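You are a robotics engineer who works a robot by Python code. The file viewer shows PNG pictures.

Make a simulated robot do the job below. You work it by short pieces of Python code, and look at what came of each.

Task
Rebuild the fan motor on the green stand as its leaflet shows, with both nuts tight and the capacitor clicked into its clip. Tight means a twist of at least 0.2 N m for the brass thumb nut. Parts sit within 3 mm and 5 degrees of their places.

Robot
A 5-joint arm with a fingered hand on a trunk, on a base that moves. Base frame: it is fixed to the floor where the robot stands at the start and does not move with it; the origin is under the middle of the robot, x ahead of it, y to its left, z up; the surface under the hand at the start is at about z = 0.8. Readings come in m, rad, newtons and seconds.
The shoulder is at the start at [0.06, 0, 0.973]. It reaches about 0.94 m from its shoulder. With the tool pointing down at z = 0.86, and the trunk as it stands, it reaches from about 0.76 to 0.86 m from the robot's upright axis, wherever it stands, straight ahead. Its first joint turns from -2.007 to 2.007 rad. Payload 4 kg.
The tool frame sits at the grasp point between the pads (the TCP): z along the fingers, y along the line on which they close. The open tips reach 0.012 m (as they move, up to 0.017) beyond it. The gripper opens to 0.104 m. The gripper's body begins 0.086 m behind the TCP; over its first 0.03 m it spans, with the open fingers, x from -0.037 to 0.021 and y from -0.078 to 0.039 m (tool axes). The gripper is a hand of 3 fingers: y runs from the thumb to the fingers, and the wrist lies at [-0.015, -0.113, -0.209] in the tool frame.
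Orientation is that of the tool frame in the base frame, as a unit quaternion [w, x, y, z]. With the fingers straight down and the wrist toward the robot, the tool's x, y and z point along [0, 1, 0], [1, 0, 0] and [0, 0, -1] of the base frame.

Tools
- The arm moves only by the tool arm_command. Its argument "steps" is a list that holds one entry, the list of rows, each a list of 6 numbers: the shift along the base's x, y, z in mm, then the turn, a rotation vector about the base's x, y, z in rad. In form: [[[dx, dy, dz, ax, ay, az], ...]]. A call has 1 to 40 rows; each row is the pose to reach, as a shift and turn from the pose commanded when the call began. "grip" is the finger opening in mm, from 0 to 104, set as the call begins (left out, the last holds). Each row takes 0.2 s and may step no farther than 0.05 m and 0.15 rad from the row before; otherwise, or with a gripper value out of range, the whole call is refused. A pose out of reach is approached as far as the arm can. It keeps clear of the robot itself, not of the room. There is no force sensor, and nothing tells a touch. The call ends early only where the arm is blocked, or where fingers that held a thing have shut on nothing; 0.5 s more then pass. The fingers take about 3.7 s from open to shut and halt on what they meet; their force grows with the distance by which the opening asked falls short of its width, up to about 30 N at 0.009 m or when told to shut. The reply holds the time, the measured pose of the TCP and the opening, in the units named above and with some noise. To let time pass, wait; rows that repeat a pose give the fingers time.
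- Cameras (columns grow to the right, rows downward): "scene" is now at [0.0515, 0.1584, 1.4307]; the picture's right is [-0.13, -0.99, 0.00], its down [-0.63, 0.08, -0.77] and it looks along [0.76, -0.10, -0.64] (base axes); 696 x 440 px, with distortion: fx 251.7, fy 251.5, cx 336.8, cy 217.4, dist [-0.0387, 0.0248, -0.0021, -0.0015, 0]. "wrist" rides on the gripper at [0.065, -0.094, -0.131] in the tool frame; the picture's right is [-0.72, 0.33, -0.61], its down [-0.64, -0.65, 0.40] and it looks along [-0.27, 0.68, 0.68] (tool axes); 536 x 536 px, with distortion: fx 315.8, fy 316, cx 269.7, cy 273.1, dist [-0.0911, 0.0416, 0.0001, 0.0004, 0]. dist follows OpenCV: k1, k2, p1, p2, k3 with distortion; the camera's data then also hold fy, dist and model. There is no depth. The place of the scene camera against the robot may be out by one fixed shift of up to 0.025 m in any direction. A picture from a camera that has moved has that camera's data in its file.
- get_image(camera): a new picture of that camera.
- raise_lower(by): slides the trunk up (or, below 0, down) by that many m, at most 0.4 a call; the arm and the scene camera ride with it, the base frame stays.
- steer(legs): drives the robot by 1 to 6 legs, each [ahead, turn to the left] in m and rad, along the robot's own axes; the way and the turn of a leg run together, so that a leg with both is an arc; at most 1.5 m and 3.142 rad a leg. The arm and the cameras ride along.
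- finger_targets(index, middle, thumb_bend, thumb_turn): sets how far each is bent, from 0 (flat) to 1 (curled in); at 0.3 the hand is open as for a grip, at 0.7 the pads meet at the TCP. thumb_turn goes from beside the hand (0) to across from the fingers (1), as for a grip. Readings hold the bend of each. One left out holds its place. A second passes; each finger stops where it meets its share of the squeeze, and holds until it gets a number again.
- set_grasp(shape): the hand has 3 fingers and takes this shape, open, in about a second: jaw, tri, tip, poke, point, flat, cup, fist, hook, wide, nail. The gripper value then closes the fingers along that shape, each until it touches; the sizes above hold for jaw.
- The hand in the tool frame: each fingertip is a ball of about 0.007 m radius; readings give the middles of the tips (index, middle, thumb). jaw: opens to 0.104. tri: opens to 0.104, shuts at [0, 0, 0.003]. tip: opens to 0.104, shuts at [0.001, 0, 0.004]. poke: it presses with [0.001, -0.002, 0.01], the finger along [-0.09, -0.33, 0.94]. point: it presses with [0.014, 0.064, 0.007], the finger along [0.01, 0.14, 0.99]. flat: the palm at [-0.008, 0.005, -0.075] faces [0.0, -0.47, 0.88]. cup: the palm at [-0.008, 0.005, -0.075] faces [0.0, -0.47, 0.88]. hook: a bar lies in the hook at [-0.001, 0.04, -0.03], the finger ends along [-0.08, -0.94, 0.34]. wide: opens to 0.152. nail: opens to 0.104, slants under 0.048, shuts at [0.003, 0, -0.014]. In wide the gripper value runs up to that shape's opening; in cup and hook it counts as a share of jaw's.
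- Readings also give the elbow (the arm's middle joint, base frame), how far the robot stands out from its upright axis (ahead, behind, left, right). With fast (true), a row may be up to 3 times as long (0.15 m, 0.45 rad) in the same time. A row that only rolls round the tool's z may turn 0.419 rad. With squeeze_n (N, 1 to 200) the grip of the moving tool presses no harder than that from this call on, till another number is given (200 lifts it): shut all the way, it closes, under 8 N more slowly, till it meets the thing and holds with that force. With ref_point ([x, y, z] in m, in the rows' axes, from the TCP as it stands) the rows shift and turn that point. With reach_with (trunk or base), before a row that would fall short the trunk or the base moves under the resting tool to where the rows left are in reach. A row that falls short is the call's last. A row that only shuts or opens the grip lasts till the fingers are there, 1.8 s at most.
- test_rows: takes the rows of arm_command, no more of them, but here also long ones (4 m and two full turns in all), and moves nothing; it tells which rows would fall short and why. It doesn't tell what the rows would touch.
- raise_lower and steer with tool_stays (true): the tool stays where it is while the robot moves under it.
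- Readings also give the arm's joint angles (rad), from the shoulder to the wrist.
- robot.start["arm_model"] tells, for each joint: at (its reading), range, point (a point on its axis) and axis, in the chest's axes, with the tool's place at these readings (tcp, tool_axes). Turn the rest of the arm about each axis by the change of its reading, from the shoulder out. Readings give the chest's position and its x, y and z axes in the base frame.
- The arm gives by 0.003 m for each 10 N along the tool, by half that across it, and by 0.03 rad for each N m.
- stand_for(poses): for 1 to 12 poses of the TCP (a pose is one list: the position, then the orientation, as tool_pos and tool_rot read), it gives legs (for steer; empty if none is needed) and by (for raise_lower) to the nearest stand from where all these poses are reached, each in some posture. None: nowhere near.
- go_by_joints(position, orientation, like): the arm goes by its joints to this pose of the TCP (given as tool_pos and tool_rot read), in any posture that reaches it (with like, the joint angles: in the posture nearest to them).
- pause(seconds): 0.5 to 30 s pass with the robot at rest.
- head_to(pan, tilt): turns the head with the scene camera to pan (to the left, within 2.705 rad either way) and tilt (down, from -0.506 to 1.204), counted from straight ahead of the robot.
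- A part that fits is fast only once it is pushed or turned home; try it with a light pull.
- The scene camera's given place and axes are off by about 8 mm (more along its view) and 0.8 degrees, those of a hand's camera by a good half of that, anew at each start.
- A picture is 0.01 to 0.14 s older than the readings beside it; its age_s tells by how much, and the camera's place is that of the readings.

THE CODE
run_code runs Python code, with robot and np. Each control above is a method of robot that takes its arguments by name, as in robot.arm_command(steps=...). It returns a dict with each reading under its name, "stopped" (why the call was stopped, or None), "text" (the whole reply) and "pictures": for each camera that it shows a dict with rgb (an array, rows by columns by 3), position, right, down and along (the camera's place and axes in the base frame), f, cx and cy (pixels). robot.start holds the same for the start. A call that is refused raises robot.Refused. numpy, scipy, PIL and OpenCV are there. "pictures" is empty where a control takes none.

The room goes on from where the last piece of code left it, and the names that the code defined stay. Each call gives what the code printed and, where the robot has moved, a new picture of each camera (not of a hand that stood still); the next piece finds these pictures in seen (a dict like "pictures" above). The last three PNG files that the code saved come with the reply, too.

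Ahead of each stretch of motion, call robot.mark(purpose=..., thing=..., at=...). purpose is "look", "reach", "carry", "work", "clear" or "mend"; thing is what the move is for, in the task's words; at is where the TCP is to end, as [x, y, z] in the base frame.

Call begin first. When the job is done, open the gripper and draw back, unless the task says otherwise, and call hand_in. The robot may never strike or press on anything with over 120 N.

Request:
begin()

```text
The code runs in /workdir/runs/start0.
t: 0.0
tool_pos: [0.5642, 0.0095, 1.0187]
tool_rot: [0.002, 0.708, 0.706, -0.002]
width: 0.1036
shape: jaw
bend: [0.3, 0.3, 0.3, 0.97]
fingertips: [[0.006, 0.0582, 0.0033], [-0.0109, 0.0592, 0.0035], [0.0001, -0.0596, 0.0018]]
joint angles: [0.012, 0.019, 0.0, 1.892, 0.0, 0.585, -0.01]
elbow: [0.1032, -0.0012, 1.3135]
trunk travel left (down, up): [-0.486, 0.504]
robot x, y, heading: [-0.0038, 0.0001, 0.004]
stands out: [0.64, 0.286, 0.326, 0.326]
chest position: [0.0005, 0.0002, 0.9747]
chest axes: [[1.0, 0.0, 0.0], [0.0, 1.0, -0.0001], [0.0, 0.0001, 1.0]]
head pan, tilt: [-0.129, 0.693]
at 0 s; pictures: scene, wrist
```

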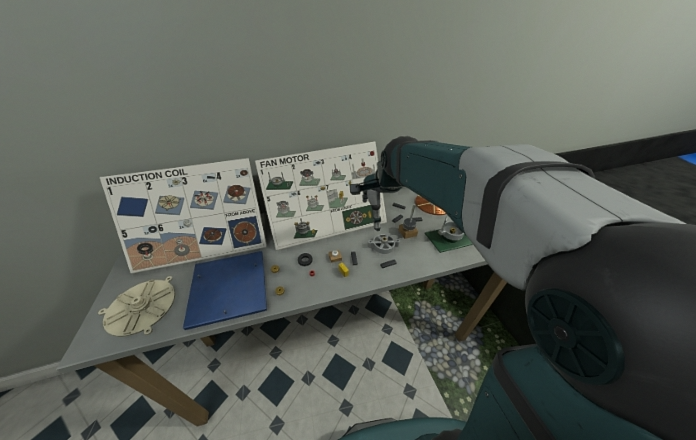

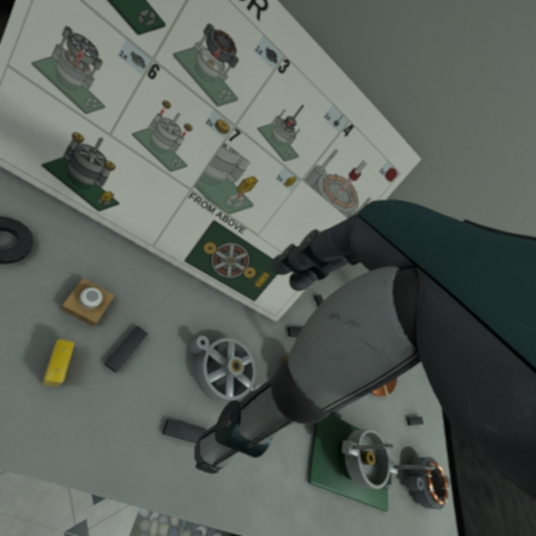

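```python
import cv2, json
from PIL import Image
s=robot.start
print({k:v for k,v in s.items() if k not in('pictures','text')})
for c,p in s['pictures'].items():
    print(c,{k:v for k,v in p.items() if k!='rgb'}, p['rgb'].shape)
def crop(p,box,sc,name):
    im=p['rgb'] if isinstance(p,dict) else p
    x0,y0,x1,y1=box
    o=cv2.resize(np.ascontiguousarray(im[y0:y1,x0:x1]),None,fx=sc,fy=sc,interpolation=cv2.INTER_CUBIC)
    Image.fromarray(o).save(name)
crop(s['pictures']['scene'],(240,130,500,310),5,'a.png')
crop(s['pictures']['wrist'],(0,0,440,330),3,'b.png')
crop(s['pictures']['wrist'],(0,206,536,536),2.5,'c.png')
```

```text
{'stopped': None, 't': 0.0, 'tool_pos': [0.5642, 0.0095, 1.0187], 'tool_rot': [0.002, 0.708, 0.706, -0.002], 'width': 0.1036, 'shape': 'jaw', 'bend': [0.3, 0.3, 0.3, 0.97], 'fingertips': [[0.006, 0.0582, 0.0033], [-0.0109, 0.0592, 0.0035], [0.0001, -0.0596, 0.0018]], 'joint angles': [0.012, 0.019, 0.0, 1.892, 0.0, 0.585, -0.01], 'elbow': [0.1032, -0.0012, 1.3135], 'trunk travel left (down, up)': [-0.486, 0.504], 'robot x, y, heading': [-0.0038, 0.0001, 0.004], 'stands out': [0.64, 0.286, 0.326, 0.326], 'chest position': [0.0005, 0.0002, 0.9747], 'chest axes': [[1.0, 0.0, 0.0], [0.0, 1.0, -0.0001], [0.0, 0.0001, 1.0]], 'head pan, tilt': [-0.129, 0.693], 'arm_model': {'at': [0.01204, 0.01972, 0.0, 1.89141, 0.0, 0.58469, -0.00995], 'range': [[-1.95477, 1.95477], [-0.31416, 2.70526], [0.0, 0.0], [0.03491, 2.56563], [0.0, 0.0], [-2.00713, 2.00713], [-3.00197, 3.00197]], 'point': [[0.06, -0.0001, -0.0999], [0.06, -0.0001, 0.0001], [0.062, -0.0001, 0.1019], [0.104, -0.0006, 0.3386], [0.2234, -0.0021, 0.336], [0.4508, -0.0048, 0.2555], [0.4929, -0.0053, 0.1996]], 'axis': [[0.0, 0.0001, -1.0], [0.0121, 0.9999, 0.0001], [0.0, 0.0, 0.0], [0.0121, 0.9999, 0.0001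], [0.0, 0.0, 0.0], [0.0121, 0.9999, 0.0001], [0.6018, -0.0072, -0.7986]], 'slides': [False, False, False, False, False, False, False], 'tcp': [0.5643, 0.0086, 0.0462], 'tool_axes': [[0.0042, 1.0, -0.0059], [1.0, -0.0042, 0.0], [0.0, -0.0059, -1.0]]}}
scene {'position': array([0.0515, 0.1584, 1.4307]), 'right': array([-1.294e-01, -9.916e-01,  1.000e-04]), 'down': array([-0.634 ,  0.0827, -0.7689]), 'along': array([ 0.7624, -0.0996, -0.6394]), 'f': 251.7, 'cx': 336.8, 'cy': 217.4, 'fy': 251.5, 'dist': array([-0.0387,  0.0248, -0.0021, -0.0015,  0.    ]), 'model': 'radial', 'age_s': 0.041} (440, 696, 3)
wrist {'position': array([0.47  , 0.0745, 1.1523]), 'right': array([ 0.3221, -0.7171,  0.6181]), 'down': array([-0.656 , -0.6398, -0.4003]), 'along': array([ 0.6825, -0.2765, -0.6765]), 'f': 315.8, 'cx': 269.7, 'cy': 273.1, 'fy': 316.0, 'dist': array([-0.0911,  0.0416,  0.0001,  0.0004,  0.    ]), 'model': 'radial', 'age_s': 0.033} (536, 536, 3)
at 0 s; pictures: a.png, b.png, c.png
```

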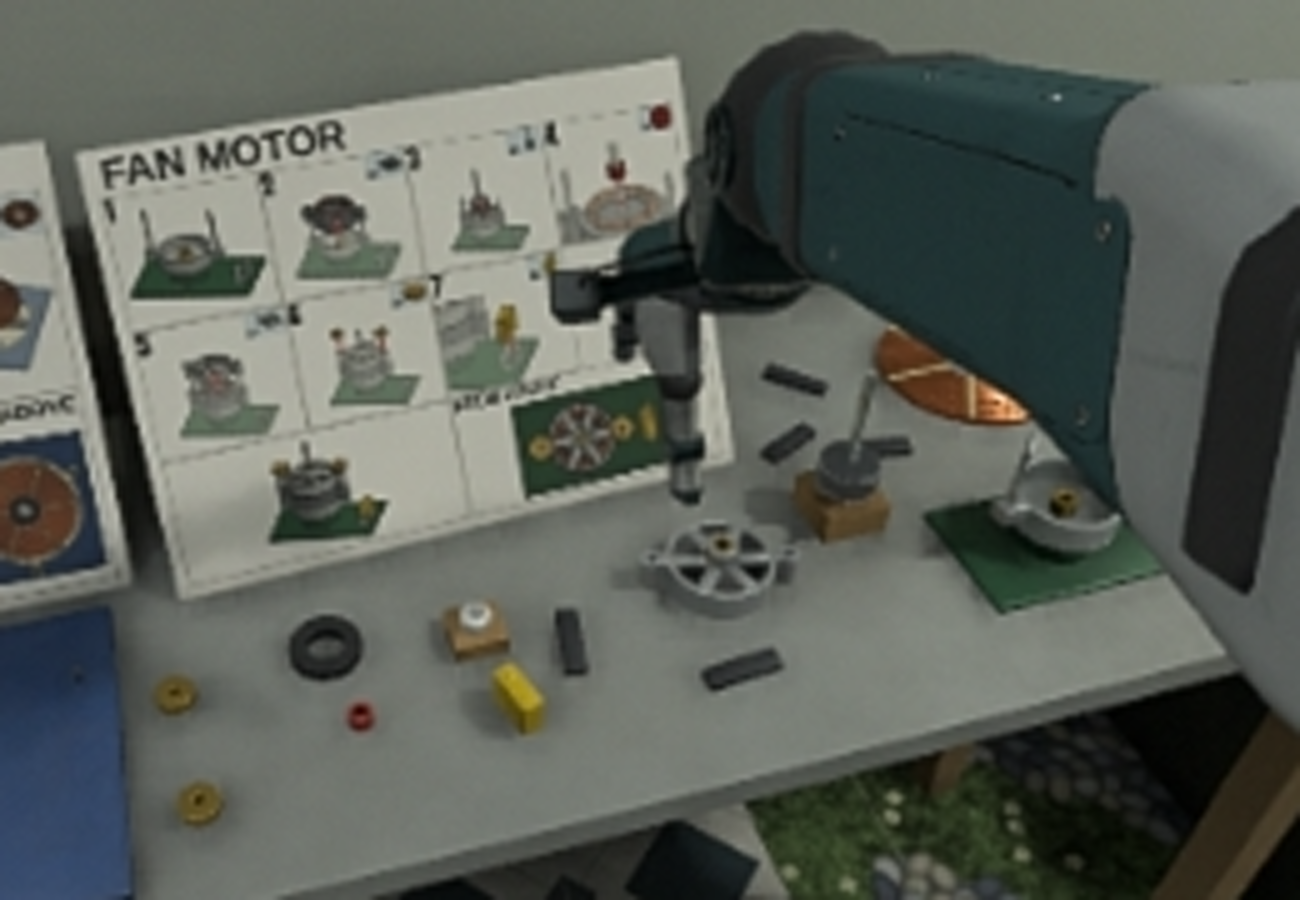

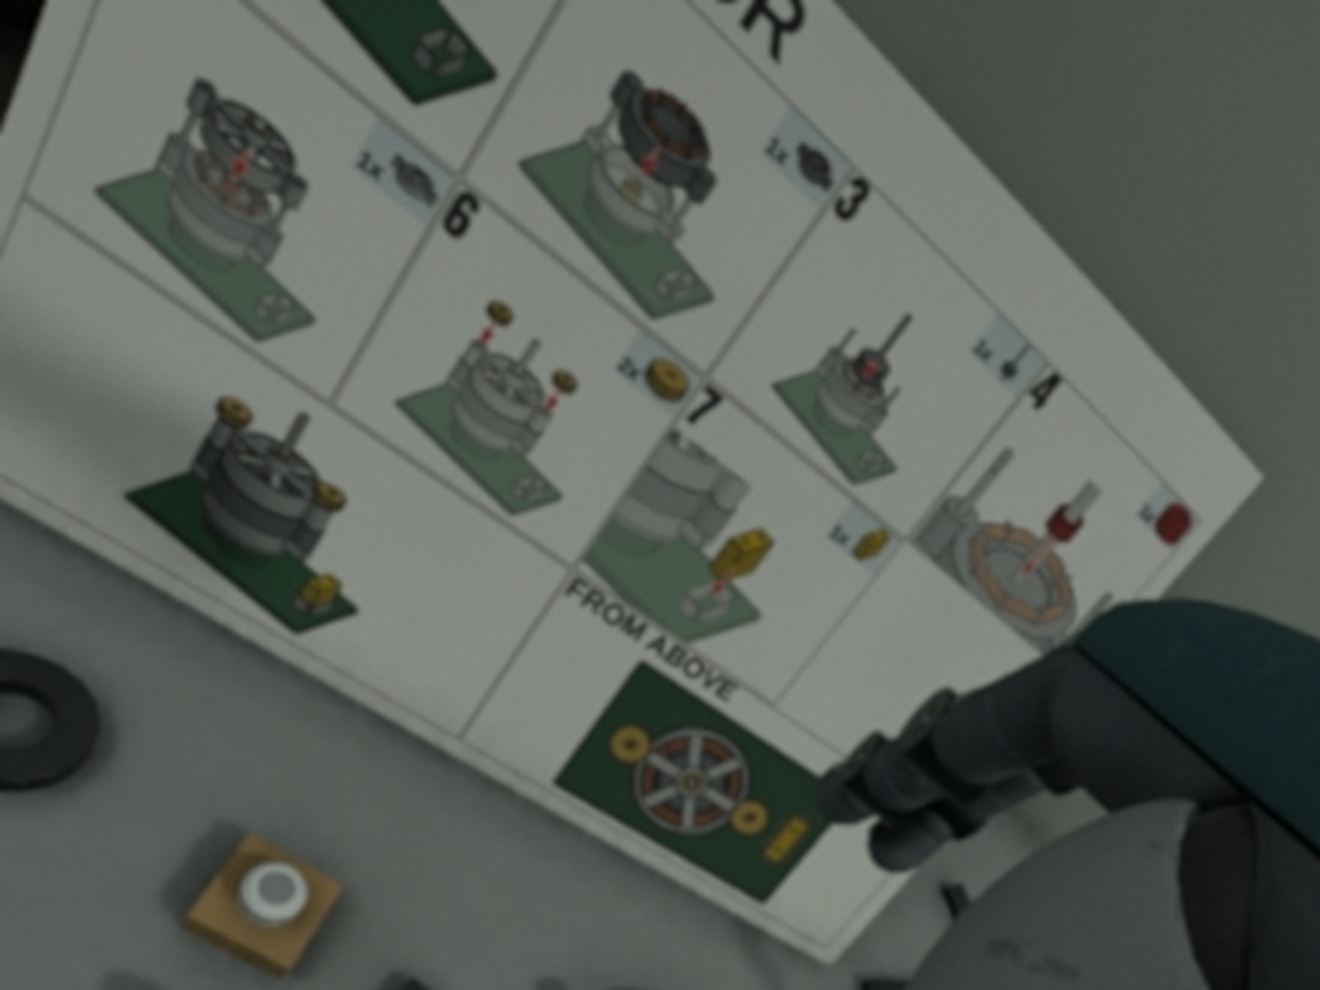

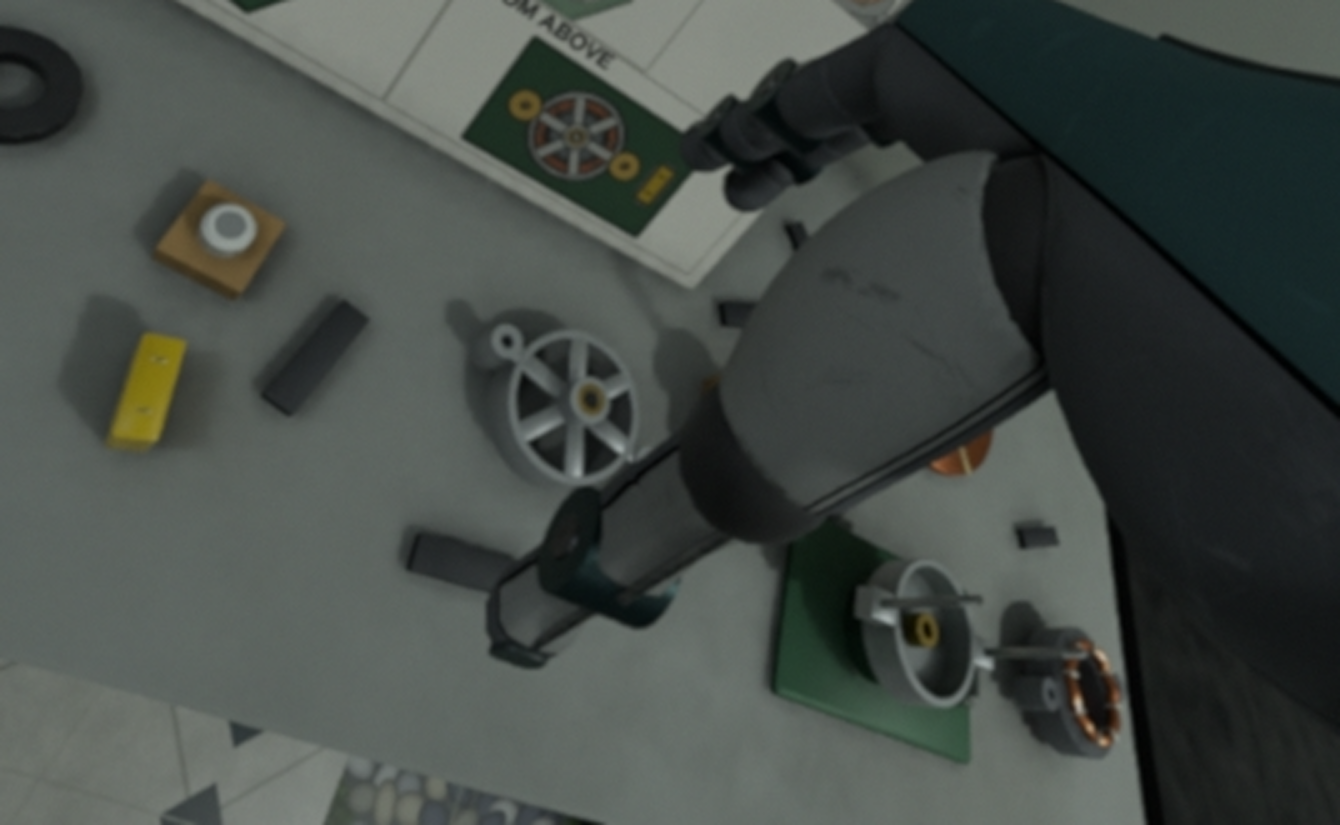

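```python
from scipy.spatial.transform import Rotation as Rot
from scipy.optimize import least_squares
np.set_printoptions(precision=4,suppress=True,linewidth=160)
def K(p): return np.array([[p['f'],0,p['cx']],[0,p['fy'],p['cy']],[0,0,1.]])
def Rc(p):
    M=np.array([p['right'],p['down'],p['along']]).T
    u,_,vt=np.linalg.svd(M); return u@vt
def ray(p,uv):
    n=cv2.undistortPointsIter(np.array([[uv]],float),K(p),np.array(p['dist'],float),None,None,(3,50,1e-9))[0,0]
    d=Rc(p)@np.array([n[0],n[1],1]); return d/np.linalg.norm(d)
def onz(p,uv,z):
    d=ray(p,uv); o=np.array(p['position']); return o+d*(z-o[2])/d[2]
def proj(p,X):
    X=np.atleast_2d(X).astype(float); Y=(X-np.array(p['position']))@Rc(p)
    uv,_=cv2.projectPoints(Y,np.zeros(3),np.zeros(3),K(p),np.array(p['dist'],float)); return uv[:,0]
def tri(obs):
    A=np.zeros((3,3));b=np.zeros(3)
    for p,uv in obs:
        d=ray(p,uv);M=np.eye(3)-np.outer(d,d);A+=M;b+=M@np.array(p['position'])
    X=np.linalg.solve(A,b)
    return X,[np.round(proj(p,X)[0]-uv,1) for p,uv in obs]
def snap(cam,n=6):
    ps=[robot.get_image(camera=cam) for _ in range(n)]
    pp=[r['pictures'][cam] for r in ps]
    p=dict(pp[-1]); p['rgb']=np.clip(np.mean([q['rgb'].astype(float) for q in pp],0)+.5,0,255).astype(np.uint8)
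    for k in('position','right','down','along'): p[k]=np.mean([q[k] for q in pp],0)
    p['r']={k:v for k,v in ps[-1].items() if k!='pictures'}
    return p
r=robot.get_image(camera='wrist'); print(r['text'], r.keys())
W0=snap('wrist',8); S0=snap('scene',8)
print(W0['r'])
print(W0['position'],S0['position'])
pairs={'white':((335,253),(91.5,297)),'cover hub':((384.5,238.5),(236.2,365.6)),'bush':((452.5,229.5),(370.3,457.8)),'green corner':((440.4,252),(309,483)),'leaf corner':((387,222.5),(277,321)),'bar':((388.3,263.3),(186,431))}
for k,(a,b) in pairs.items(): print(k,tri([(S0,a),(W0,b)]))
for k,a in {'nut1':(275,268.5),'nut2':(279.7,290.4),'red':(312,273),'cap':(343.6,268),'rotorblock':(408.5,231),'tablefront1':(280,307),'tablefront2':(480,261),'tl':(59,370)}.items(): print(k,onz(S0,a,0.8))
for k,a in {'stator':(425,483),'corner':(387,510),'edge':(455,500),'edge2':(443,410)}.items(): print(k,onz(W0,a,0.8))
```

```text
taken dict_keys(['stopped', 'text', 'taken', 'pictures'])
{'stopped': None, 'text': 'taken', 'taken': ''}
[0.47   0.0745 1.1523] [0.0515 0.1584 1.4307]
white (array([0.6074, 0.0973, 0.8167]), [array([-1.7, -0.6]), array([2.7, 5.1])])
cover hub (array([ 0.6518, -0.0845,  0.8107]), [array([-1.1,  0.6]), array([3.2, 1.1])])
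bush (array([ 0.6492, -0.3364,  0.8268]), [array([-0.1,  0.2]), array([ 0.6, -0.2])])
green corner (array([ 0.5872, -0.272 ,  0.783 ]), [array([-0.6,  0.7]), array([ 2.3, -0.1])])
leaf corner (array([ 0.8011, -0.1463,  0.7496]), [array([-0.6,  0.5]), array([1.8, 0.2])])
bar (array([ 0.5604, -0.0735,  0.7874]), [array([-1.5,  0.6]), array([4.3, 1.9])])
nut1 [0.578  0.2863 0.8   ]
nut2 [0.4944 0.2683 0.8   ]
red [0.5456 0.1714 0.8   ]
cap [0.5524 0.0712 0.8   ]
rotorblock [ 0.6911 -0.1923  0.8   ]
tablefront1 [0.4401 0.2653 0.8   ]
tablefront2 [ 0.5201 -0.3765  0.8   ]
tl [0.3467 0.7511 0.8   ]
stator [ 0.687  -0.5284  0.8   ]
corner [ 0.6074 -0.4218  0.8   ]
edge [ 0.6976 -0.6334  0.8   ]
edge2 [ 0.8686 -0.6039  0.8   ]
at 0 s; pictures: none, as the robot has not moved
```

```python
def virt(p,center,fovpx,size=900,up=np.array([0,0,1.]),name=None,gain=1.0):
    # virtual pinhole view looking to pixel 'center' ; fovpx = width in native px
    z=ray(p,center); x=np.cross(z,up); x/=np.linalg.norm(x); y=np.cross(z,x)
    f=p['f']*size/fovpx
    u,v=np.meshgrid(np.arange(size),np.arange(size))
    D=((u-size/2)/f)[...,None]*x+((v-size/2)/f)[...,None]*y+z
    uv=fproj(p,D.reshape(-1,3)+p['position']).reshape(size,size,2).astype(np.float32)
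    o=cv2.remap(p['rgb'],uv[...,0],uv[...,1],cv2.INTER_CUBIC)
    o=np.clip(o*gain,0,255).astype(np.uint8)
    q=dict(rgb=o,position=p['position'],right=x,down=y,along=z,f=f,fy=f,cx=size/2,cy=size/2,dist=np.zeros(5))
    if name: Image.fromarray(o).save(name)
    return q
def fproj(p,X):
    Y=(np.atleast_2d(X)-np.array(p['position']))@Rc(p)
    x=Y[:,0]/Y[:,2];y=Y[:,1]/Y[:,2];k1,k2,p1,p2,k3=p['dist'];r2=x*x+y*y
    c=1+k1*r2+k2*r2*r2+k3*r2**3
    xd=x*c+2*p1*x*y+p2*(r2+2*x*x); yd=y*c+p1*(r2+2*y*y)+2*p2*x*y
    return np.stack([p['f']*xd+p['cx'],p['fy']*yd+p['cy']],1)
proj=fproj
virt(W0,(150,90),230,1300,name='a.png',gain=1.6)
virt(W0,(270,180),230,1300,name='b.png',gain=1.6)
virt(W0,(385,465),130,1100,name='c.png',gain=1.6);
```

```text
at 0 s; pictures: a.png, b.png, c.png
```

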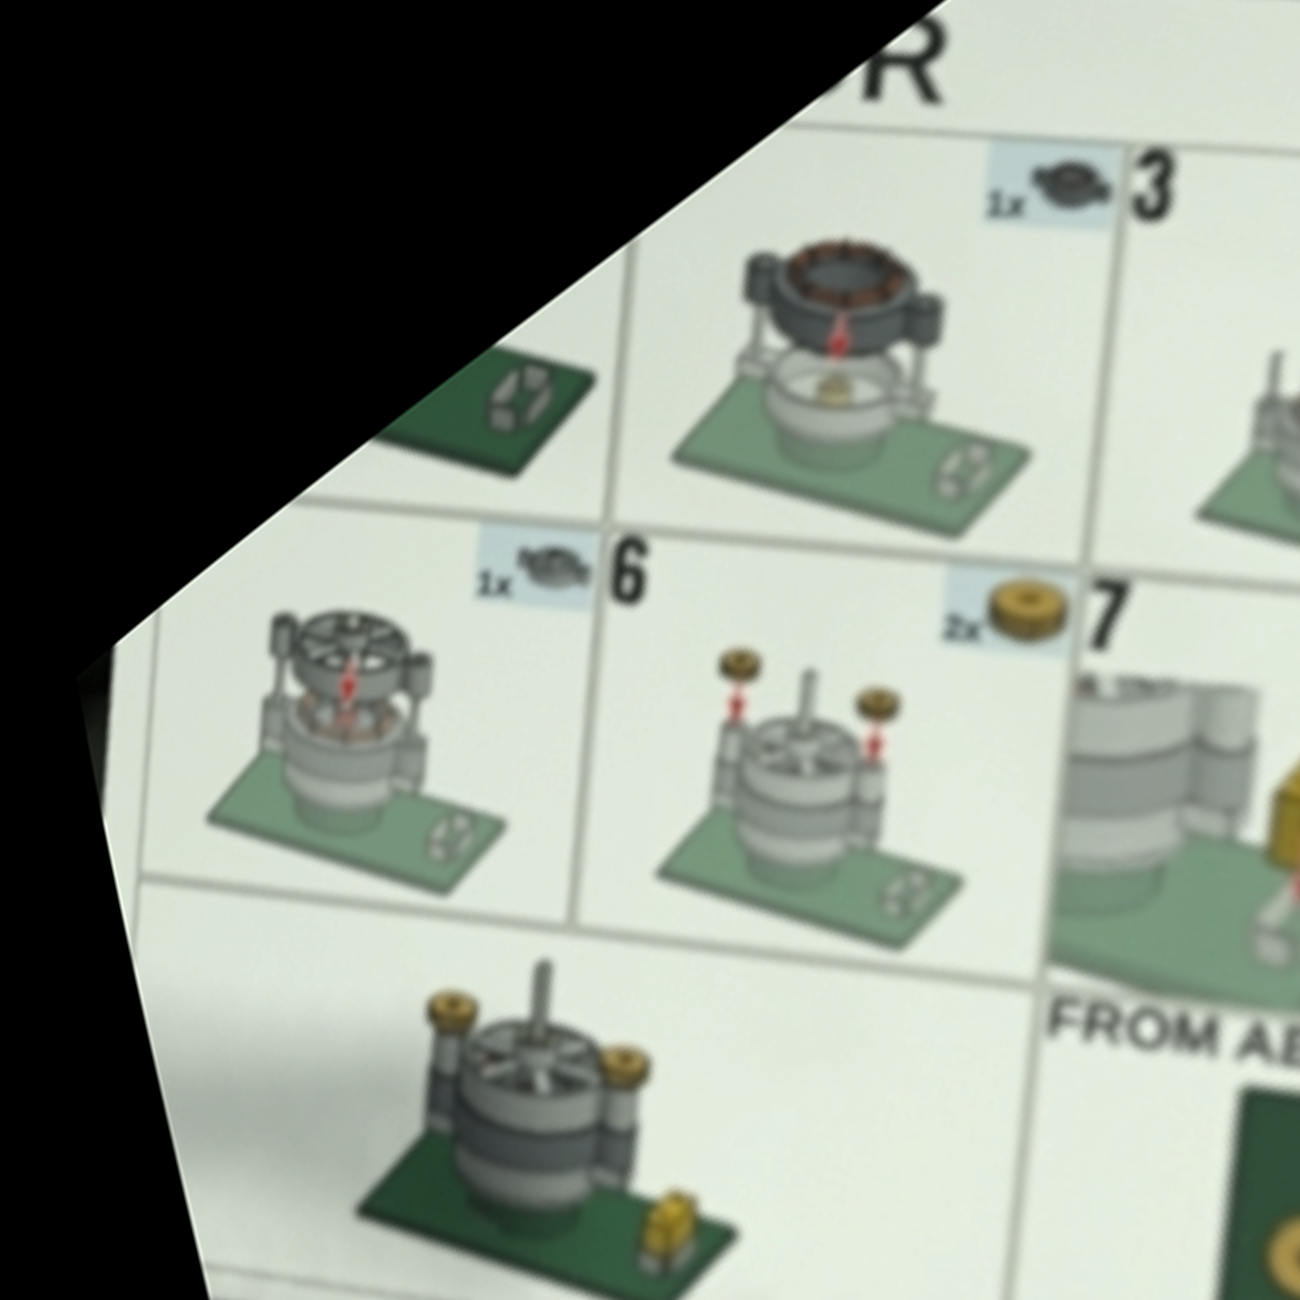

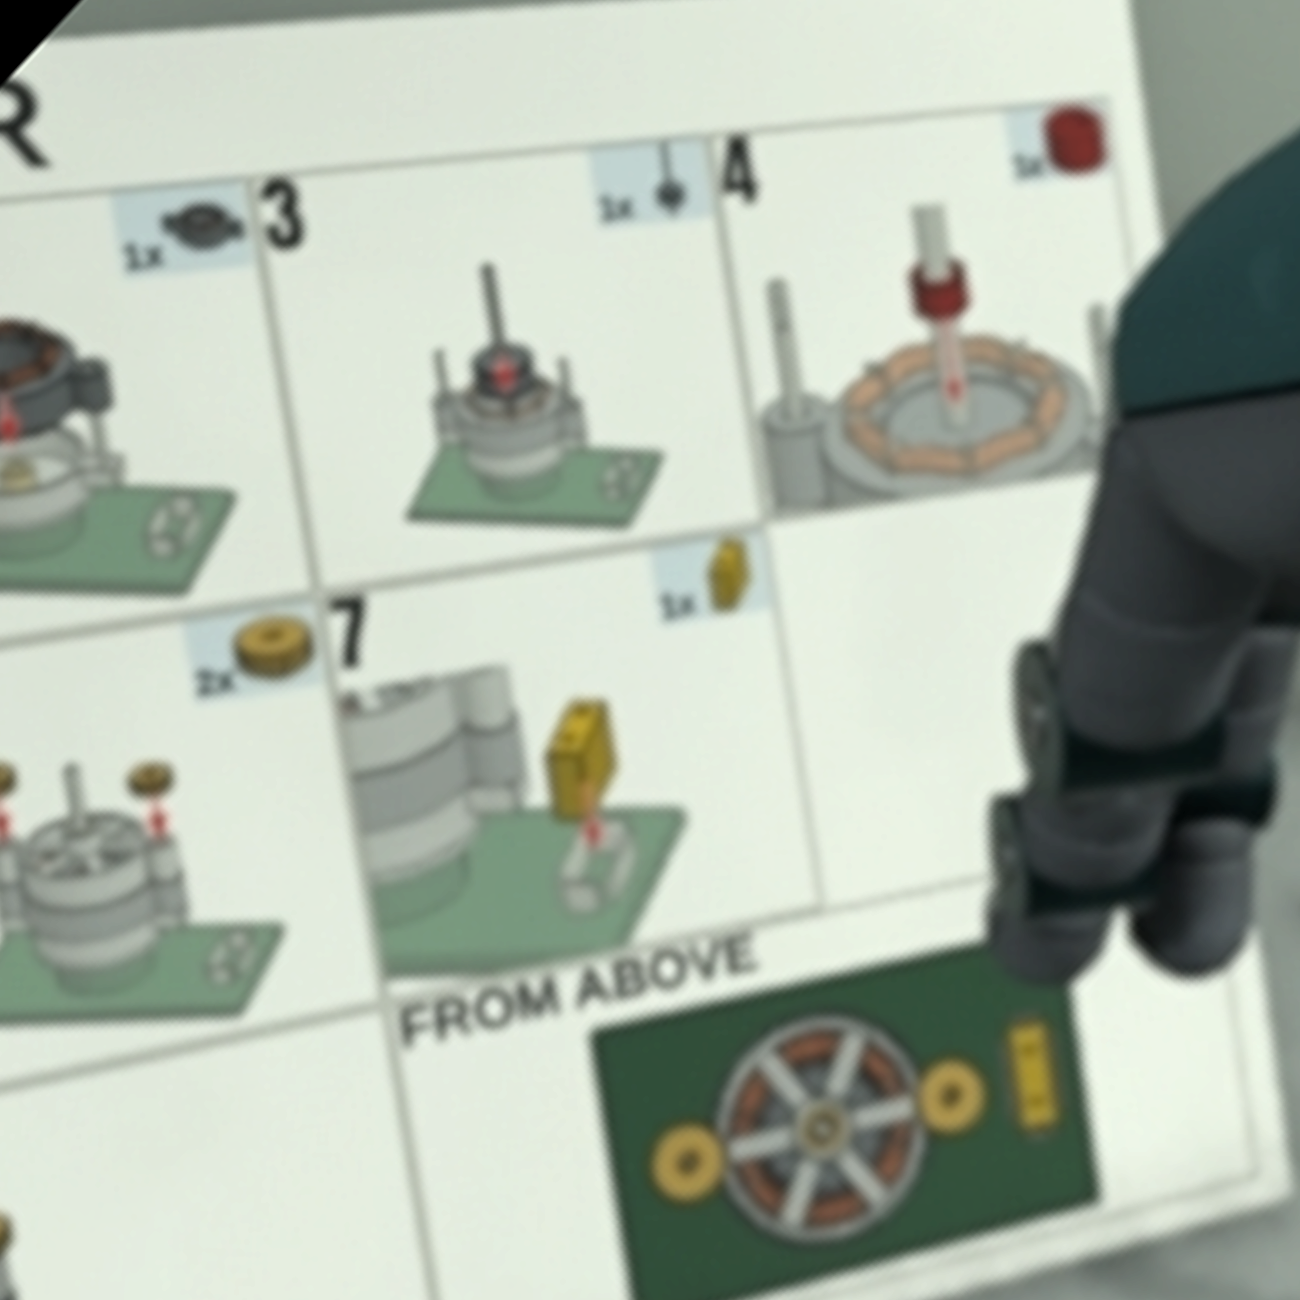

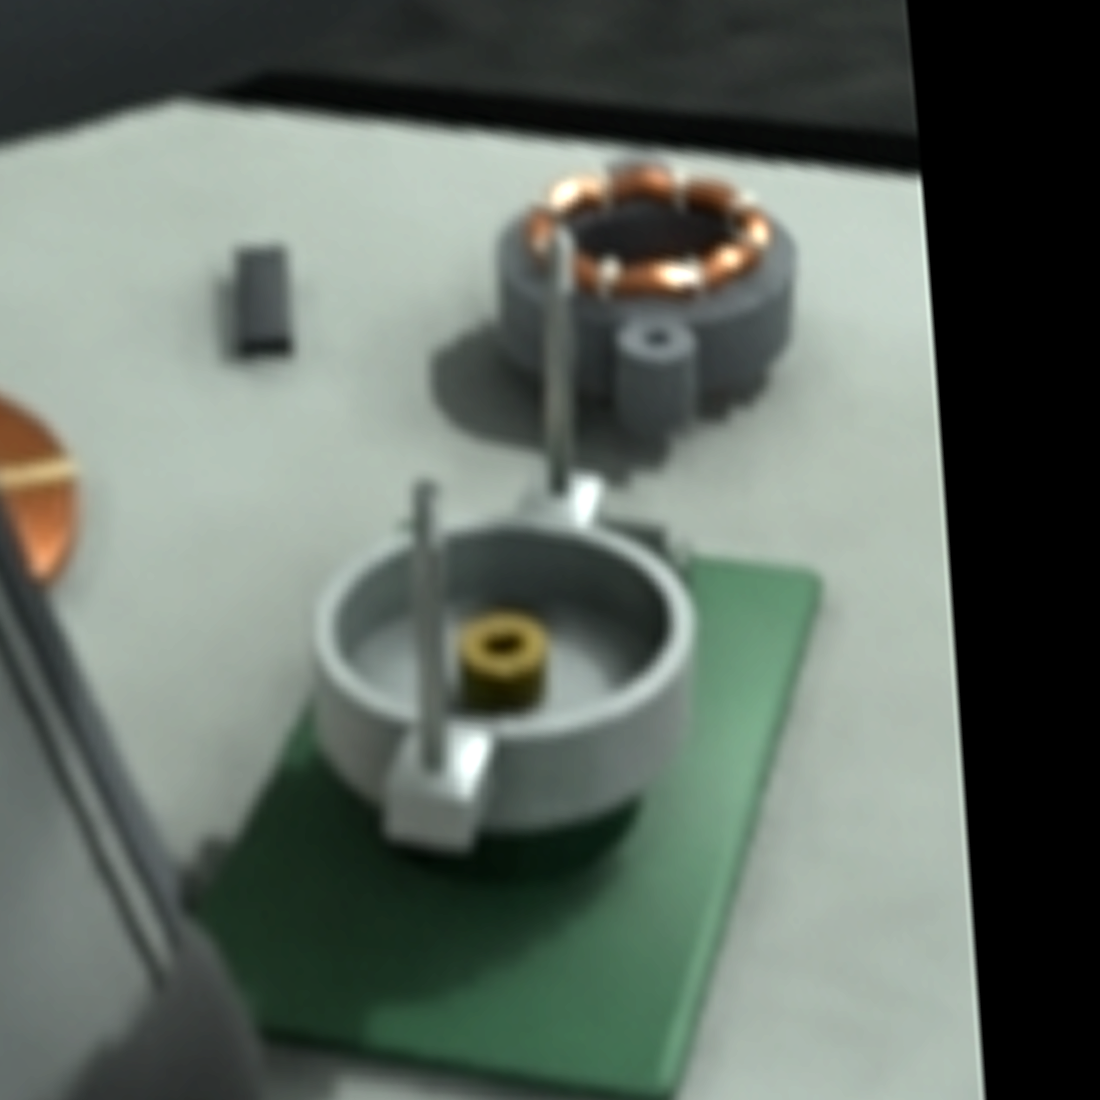

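```python
AM=robot.start['arm_model']; JI=[0,1,3,5,6]
def q2R(q): return Rot.from_quat([q[1],q[2],q[3],q[0]]).as_matrix()
def R2q(R): x,y,z,w=Rot.from_matrix(R).as_quat(); return [w,x,y,z]
def rv(v): return Rot.from_rotvec(v).as_matrix()
def Rz(a): return rv([0,0,a])
def orth(M): u,_,vt=np.linalg.svd(M); return u@vt
def fk_chest(q):
    p=np.array(AM['tcp']);R=orth(np.array(AM['tool_axes']).T)
    for i in JI[::-1]:
        a=np.array(AM['axis'][i]);a/=np.linalg.norm(a);c=np.array(AM['point'][i])
        M=rv(a*(q[i]-AM['at'][i]));p=c+M@(p-c);R=M@R
    return p,R
R0=np.array([[0,1,0],[1,0,0],[0,0,-1.]]).T
p,R=fk_chest(AM['at'])
print('roll axis in tool',R.T@AM['axis'][6],'wrist in tool',R.T@(np.array(AM['point'][5])-p),R.T@(np.array(AM['point'][6])-p))
WT=R.T@(np.array(AM['point'][5])-p)
def down_pose(P,sh):
    d=np.array(P[:2])-sh[:2]; az=np.arctan2(d[1],d[0])-np.arcsin(-WT[0]/np.linalg.norm(d)); return Rz(az)@R0,az
P0=np.array(s['tool_pos']);Rs=q2R(s['tool_rot']);sh=np.array([0.06,0,0.973])
def row(P,R,Pc,Rcur): return list((np.array(P)-Pc)*1000)+list(Rot.from_matrix(R@Rcur.T).as_rotvec())
for P in [(0.56,0,0.82),(0.45,0,0.82),(0.66,-0.5,0.82),(0.65,-0.336,1.0),(0.06,0.6,0.82),(0.06,0.6,1.0),(-0.1,0.5,0.82),(0.06,-0.6,0.82),(0.3,0.5,0.82),(0.3,0.5,1.0)]:
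    R,az=down_pose(P,sh)
    rows=[]
    r1=np.hypot(P[0]-.06,P[1]);a1=np.arctan2(P[1],P[0]-.06)
    for t in np.linspace(0,1,9)[1:]:
        rr=.504+(r1-.504)*t;aa=a1*t;Q=np.array([.06+rr*np.cos(aa),rr*np.sin(aa),P0[2]+(P[2]-P0[2])*t])
        rows.append(row(Q,down_pose(Q,sh)[0],P0,Rs))
    print(P,robot.test_rows(steps=[rows])['text'])
print(onz(S0,(458,337),0),onz(S0,(200,420),0),onz(S0,(428,290),0))
```

```text
roll axis in tool [0.     0.6018 0.7986] wrist in tool [-0.0151 -0.1134 -0.2092] [-0.0151 -0.0713 -0.1533]
(0.56, 0, 0.82) every row is in reach
fingertips at the last pose, as now bent (base frame): [[0.618, 0.003, 0.818], [0.619, -0.014, 0.817], [0.501, 0.001, 0.819]]
(0.45, 0, 0.82) every row is in reach
fingertips at the last pose, as now bent (base frame): [[0.508, 0.003, 0.818], [0.509, -0.014, 0.817], [0.391, 0.002, 0.819]]
(0.66, -0.5, 0.82) every row is in reach
fingertips at the last pose, as now bent (base frame): [[0.708, -0.534, 0.818], [0.697, -0.548, 0.817], [0.616, -0.462, 0.819]]
(0.65, -0.336, 1.0) every row is in reach
fingertips at the last pose, as now bent (base frame): [[0.703, -0.362, 0.998], [0.695, -0.377, 0.997], [0.6, -0.306, 0.999]]
(0.06, 0.6, 0.82) every row is in reach
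fingertips at the last pose, as now bent (base frame): [[0.056, 0.657, 0.818], [0.073, 0.658, 0.817], [0.059, 0.54, 0.819]]
(0.06, 0.6, 1.0) every row is in reach
fingertips at the last pose, as now bent (base frame): [[0.056, 0.657, 0.998], [0.073, 0.658, 0.997], [0.059, 0.54, 0.999]]
(-0.1, 0.5, 0.82) would fall short: row 8 (row 8: the arm would meet the robot's body; short by 0.025 m and 0.052 rad; the last pose is in reach with the trunk moved by 0.2 m; with reach_with the robot looks for a place from which the rows are in reach)
fingertips at the last pose, as now bent (base frame): [[-0.122, 0.553, 0.818], [-0.106, 0.559, 0.817], [-0.084, 0.442, 0.819]]
(0.06, -0.6, 0.82) every row is in reach
fingertips at the last pose, as now bent (base frame): [[0.065, -0.659, 0.818], [0.048, -0.66, 0.817], [0.062, -0.542, 0.819]]
(0.3, 0.5, 0.82) every row is in reach
fingertips at the last pose, as now bent (base frame): [[0.321, 0.553, 0.818], [0.337, 0.547, 0.817], [0.273, 0.447, 0.819]]
(0.3, 0.5, 1.0) every row is in reach
fingertips at the last pose, as now bent (base frame): [[0.321, 0.553, 0.998], [0.337, 0.547, 0.997], [0.273, 0.447, 0.999]]
[ 0.6055 -0.6131  0.    ] [0.4044 0.7377 0.    ] [ 0.9292 -0.568   0.    ]
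at 0 s; pictures: scene, wrist
```

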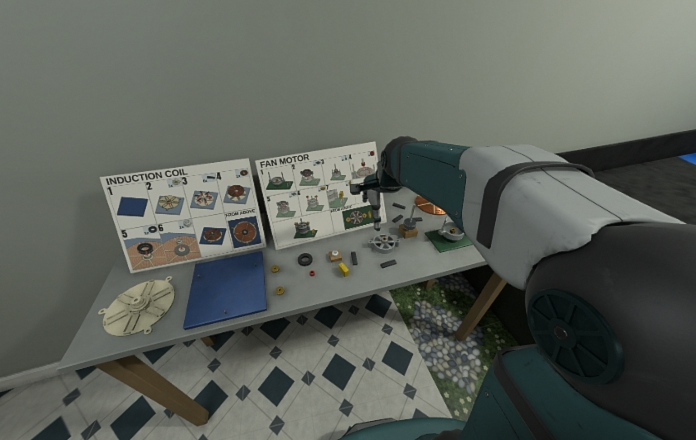

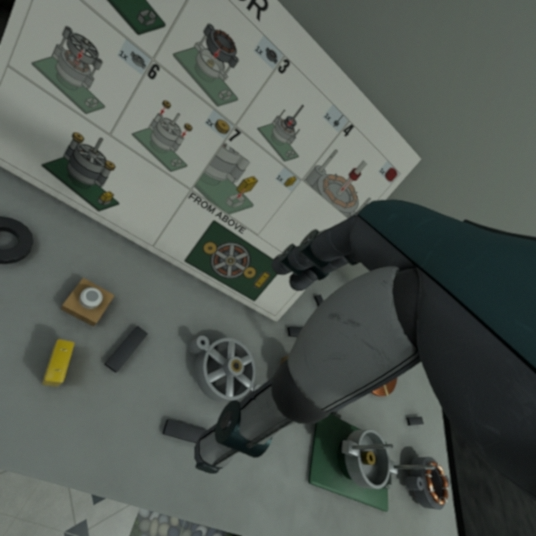

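```python
def gam(im,g=0.5): return (255*(im/255.)**g).astype(np.uint8)
crop(gam(S0['rgb']),(0,0,696,440),2,'a.png')
def top(p,z,x0,x1,y0,y1,res=0.0005,name=None,g=0.8):
    xs=np.arange(x1,x0,-res);ys=np.arange(y1,y0,-res)
    Y,X=np.meshgrid(ys,xs)
    uv=fproj(p,np.stack([X.ravel(),Y.ravel(),np.full(X.size,z)],1)).reshape(*X.shape,2).astype(np.float32)
    o=gam(cv2.remap(p['rgb'],uv[...,0],uv[...,1],cv2.INTER_CUBIC),g)
    if name: Image.fromarray(o).save(name)
    return o
crop(gam(W0['rgb']),(0,0,536,536),2,'b.png')
Image.fromarray(np.vstack([top(W0,0.83,0.42,0.8,-0.6,0.35,0.0007),top(S0,0.83,0.42,0.8,-0.6,0.35,0.0007)])).save('c.png')
```

```text
at 0 s; pictures: a.png, b.png, c.png
```

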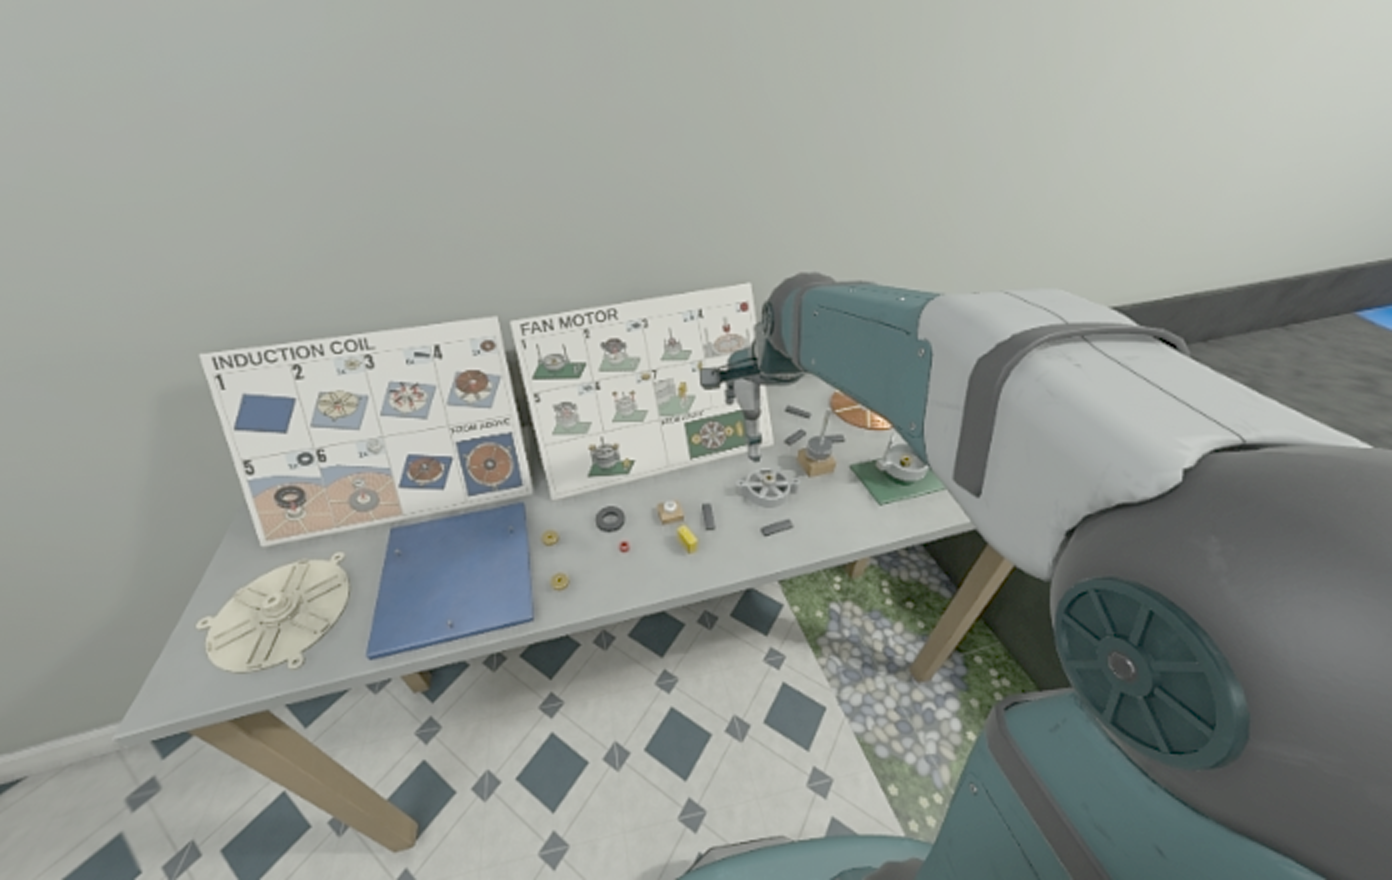

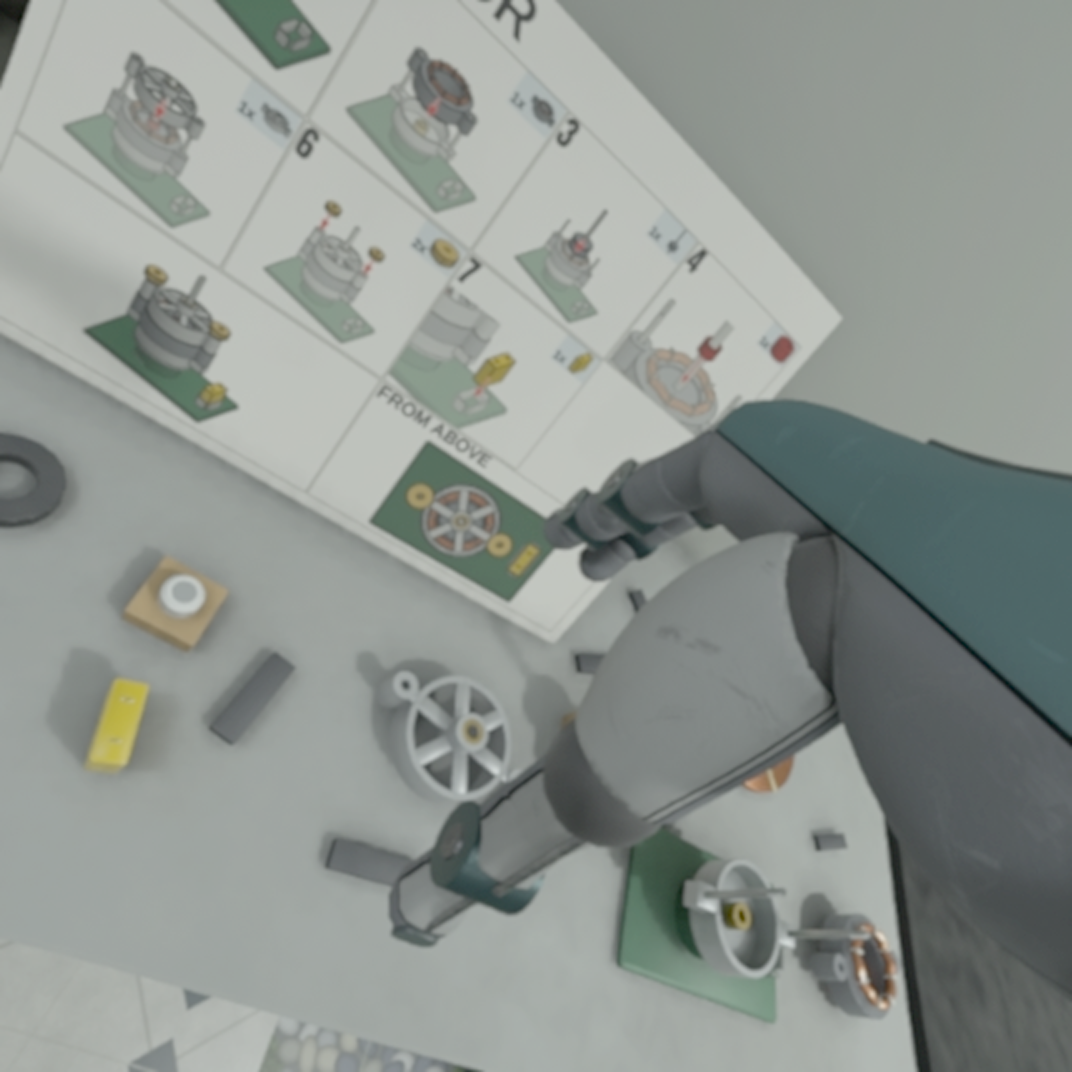

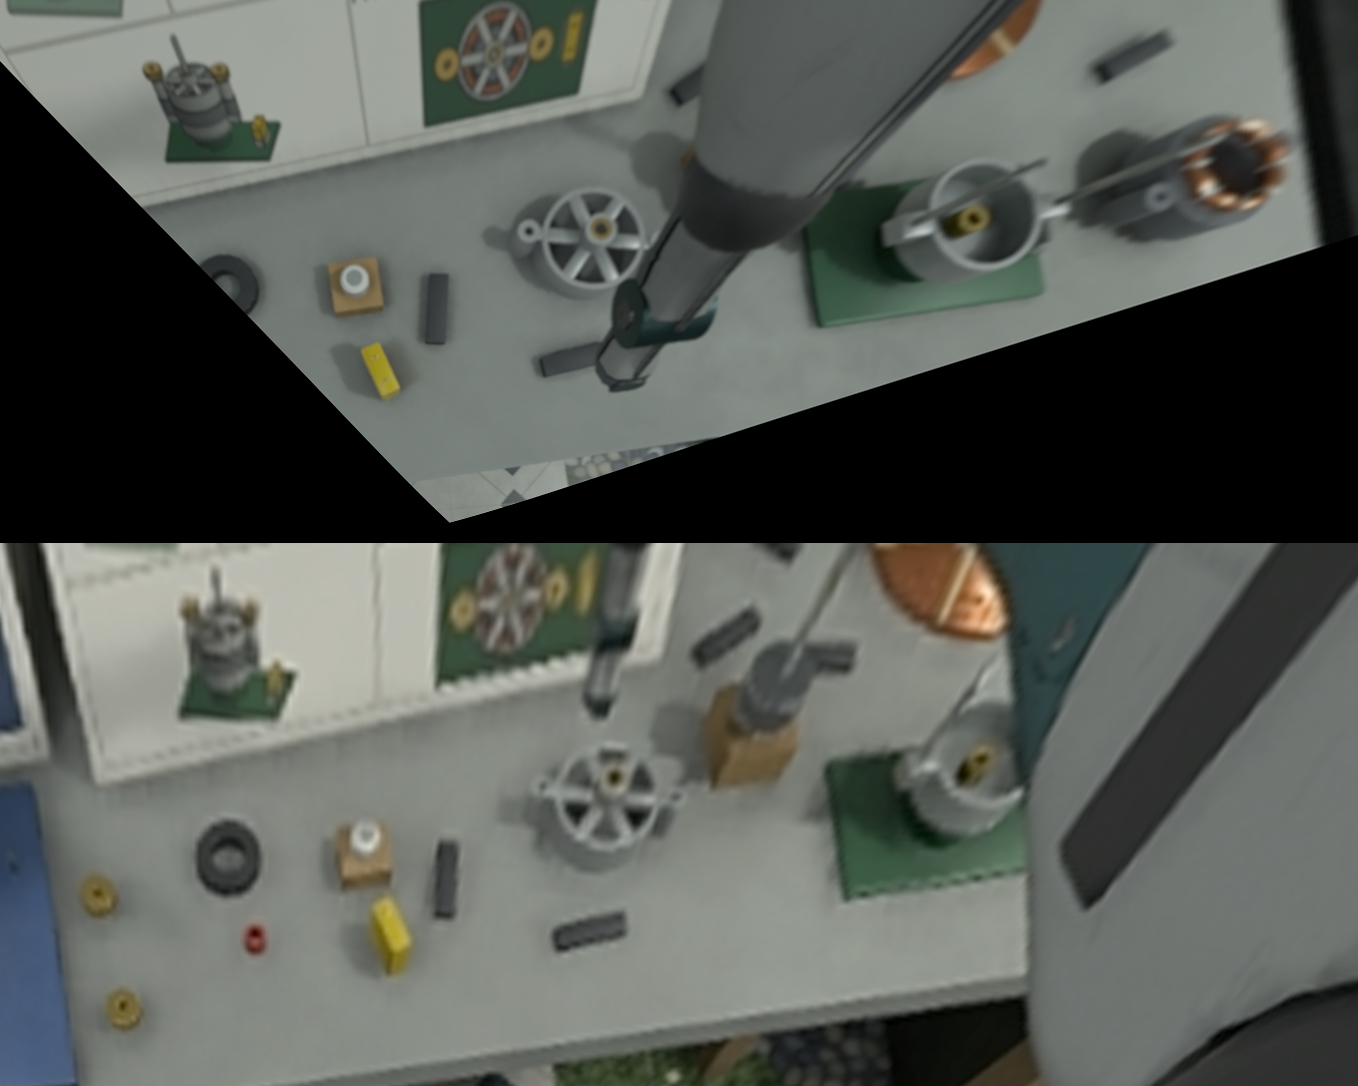

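```python
LOG=[]; VIEWS={'W0':W0}; 
def rec(r):
    global ST
    ST={k:v for k,v in r.items() if k not in('pictures','text')}
    LOG.append(ST)
    print('t',ST.get('t'),'stop',ST['stopped'],'pos',ST['tool_pos'],'rot',ST['tool_rot'],'w',ST['width'],'base',ST['robot x, y, heading'],'chest',ST['chest position'],'q',ST['joint angles'])
    return r
def view(name,n=4):
    p=snap('wrist',n); p['st']=ST; VIEWS[name]=p; return p
W0['st']={k:v for k,v in s.items() if k not in('pictures','text')}
robot.mark(purpose='reach',thing='stator',at=[0.68,-0.51,0.81])
r=rec(robot.steer(legs=[[0,-0.52]])); print(r['text'], r['pictures'].keys())
W1=view('W1'); S1=snap('scene',4)
crop(gam(S1['rgb']),(0,0,696,440),2,'a.png');crop(gam(W1['rgb'],.7),(0,0,536,536),2,'b.png')
```

```text
t 2.1 stop None pos [0.4961, -0.2687, 1.0186] rot [0.001, 0.864, 0.503, -0.002] w 0.1036 base [0.0015, -0.0032, -0.515] chest [0.0006, 0.0002, 0.9747] q [0.012, 0.019, 0.0, 1.892, 0.0, 0.585, -0.01]
t: 2.1
tool_pos: [0.4961, -0.2687, 1.0186]
tool_rot: [0.001, 0.864, 0.503, -0.002]
width: 0.1036
shape: jaw
bend: [0.3, 0.3, 0.3, 0.97]
fingertips: [[0.006, 0.0582, 0.0033], [-0.0109, 0.0592, 0.0035], [0.0001, -0.0596, 0.0018]]
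joint angles: [0.012, 0.019, 0.0, 1.892, 0.0, 0.585, -0.01]
elbow: [0.093, -0.0497, 1.3135]
trunk travel left (down, up): [-0.486, 0.504]
robot x, y, heading: [0.0015, -0.0032, -0.515]
stands out: [0.64, 0.286, 0.326, 0.326]
chest position: [0.0006, 0.0002, 0.9747]
chest axes: [[0.8716, -0.4903, 0.0], [0.4903, 0.8716, -0.0001], [0.0001, 0.0001, 1.0]]
head pan, tilt: [-0.129, 0.693] dict_keys([])
at 2 s; pictures: scene, wrist, a.png, b.png
```

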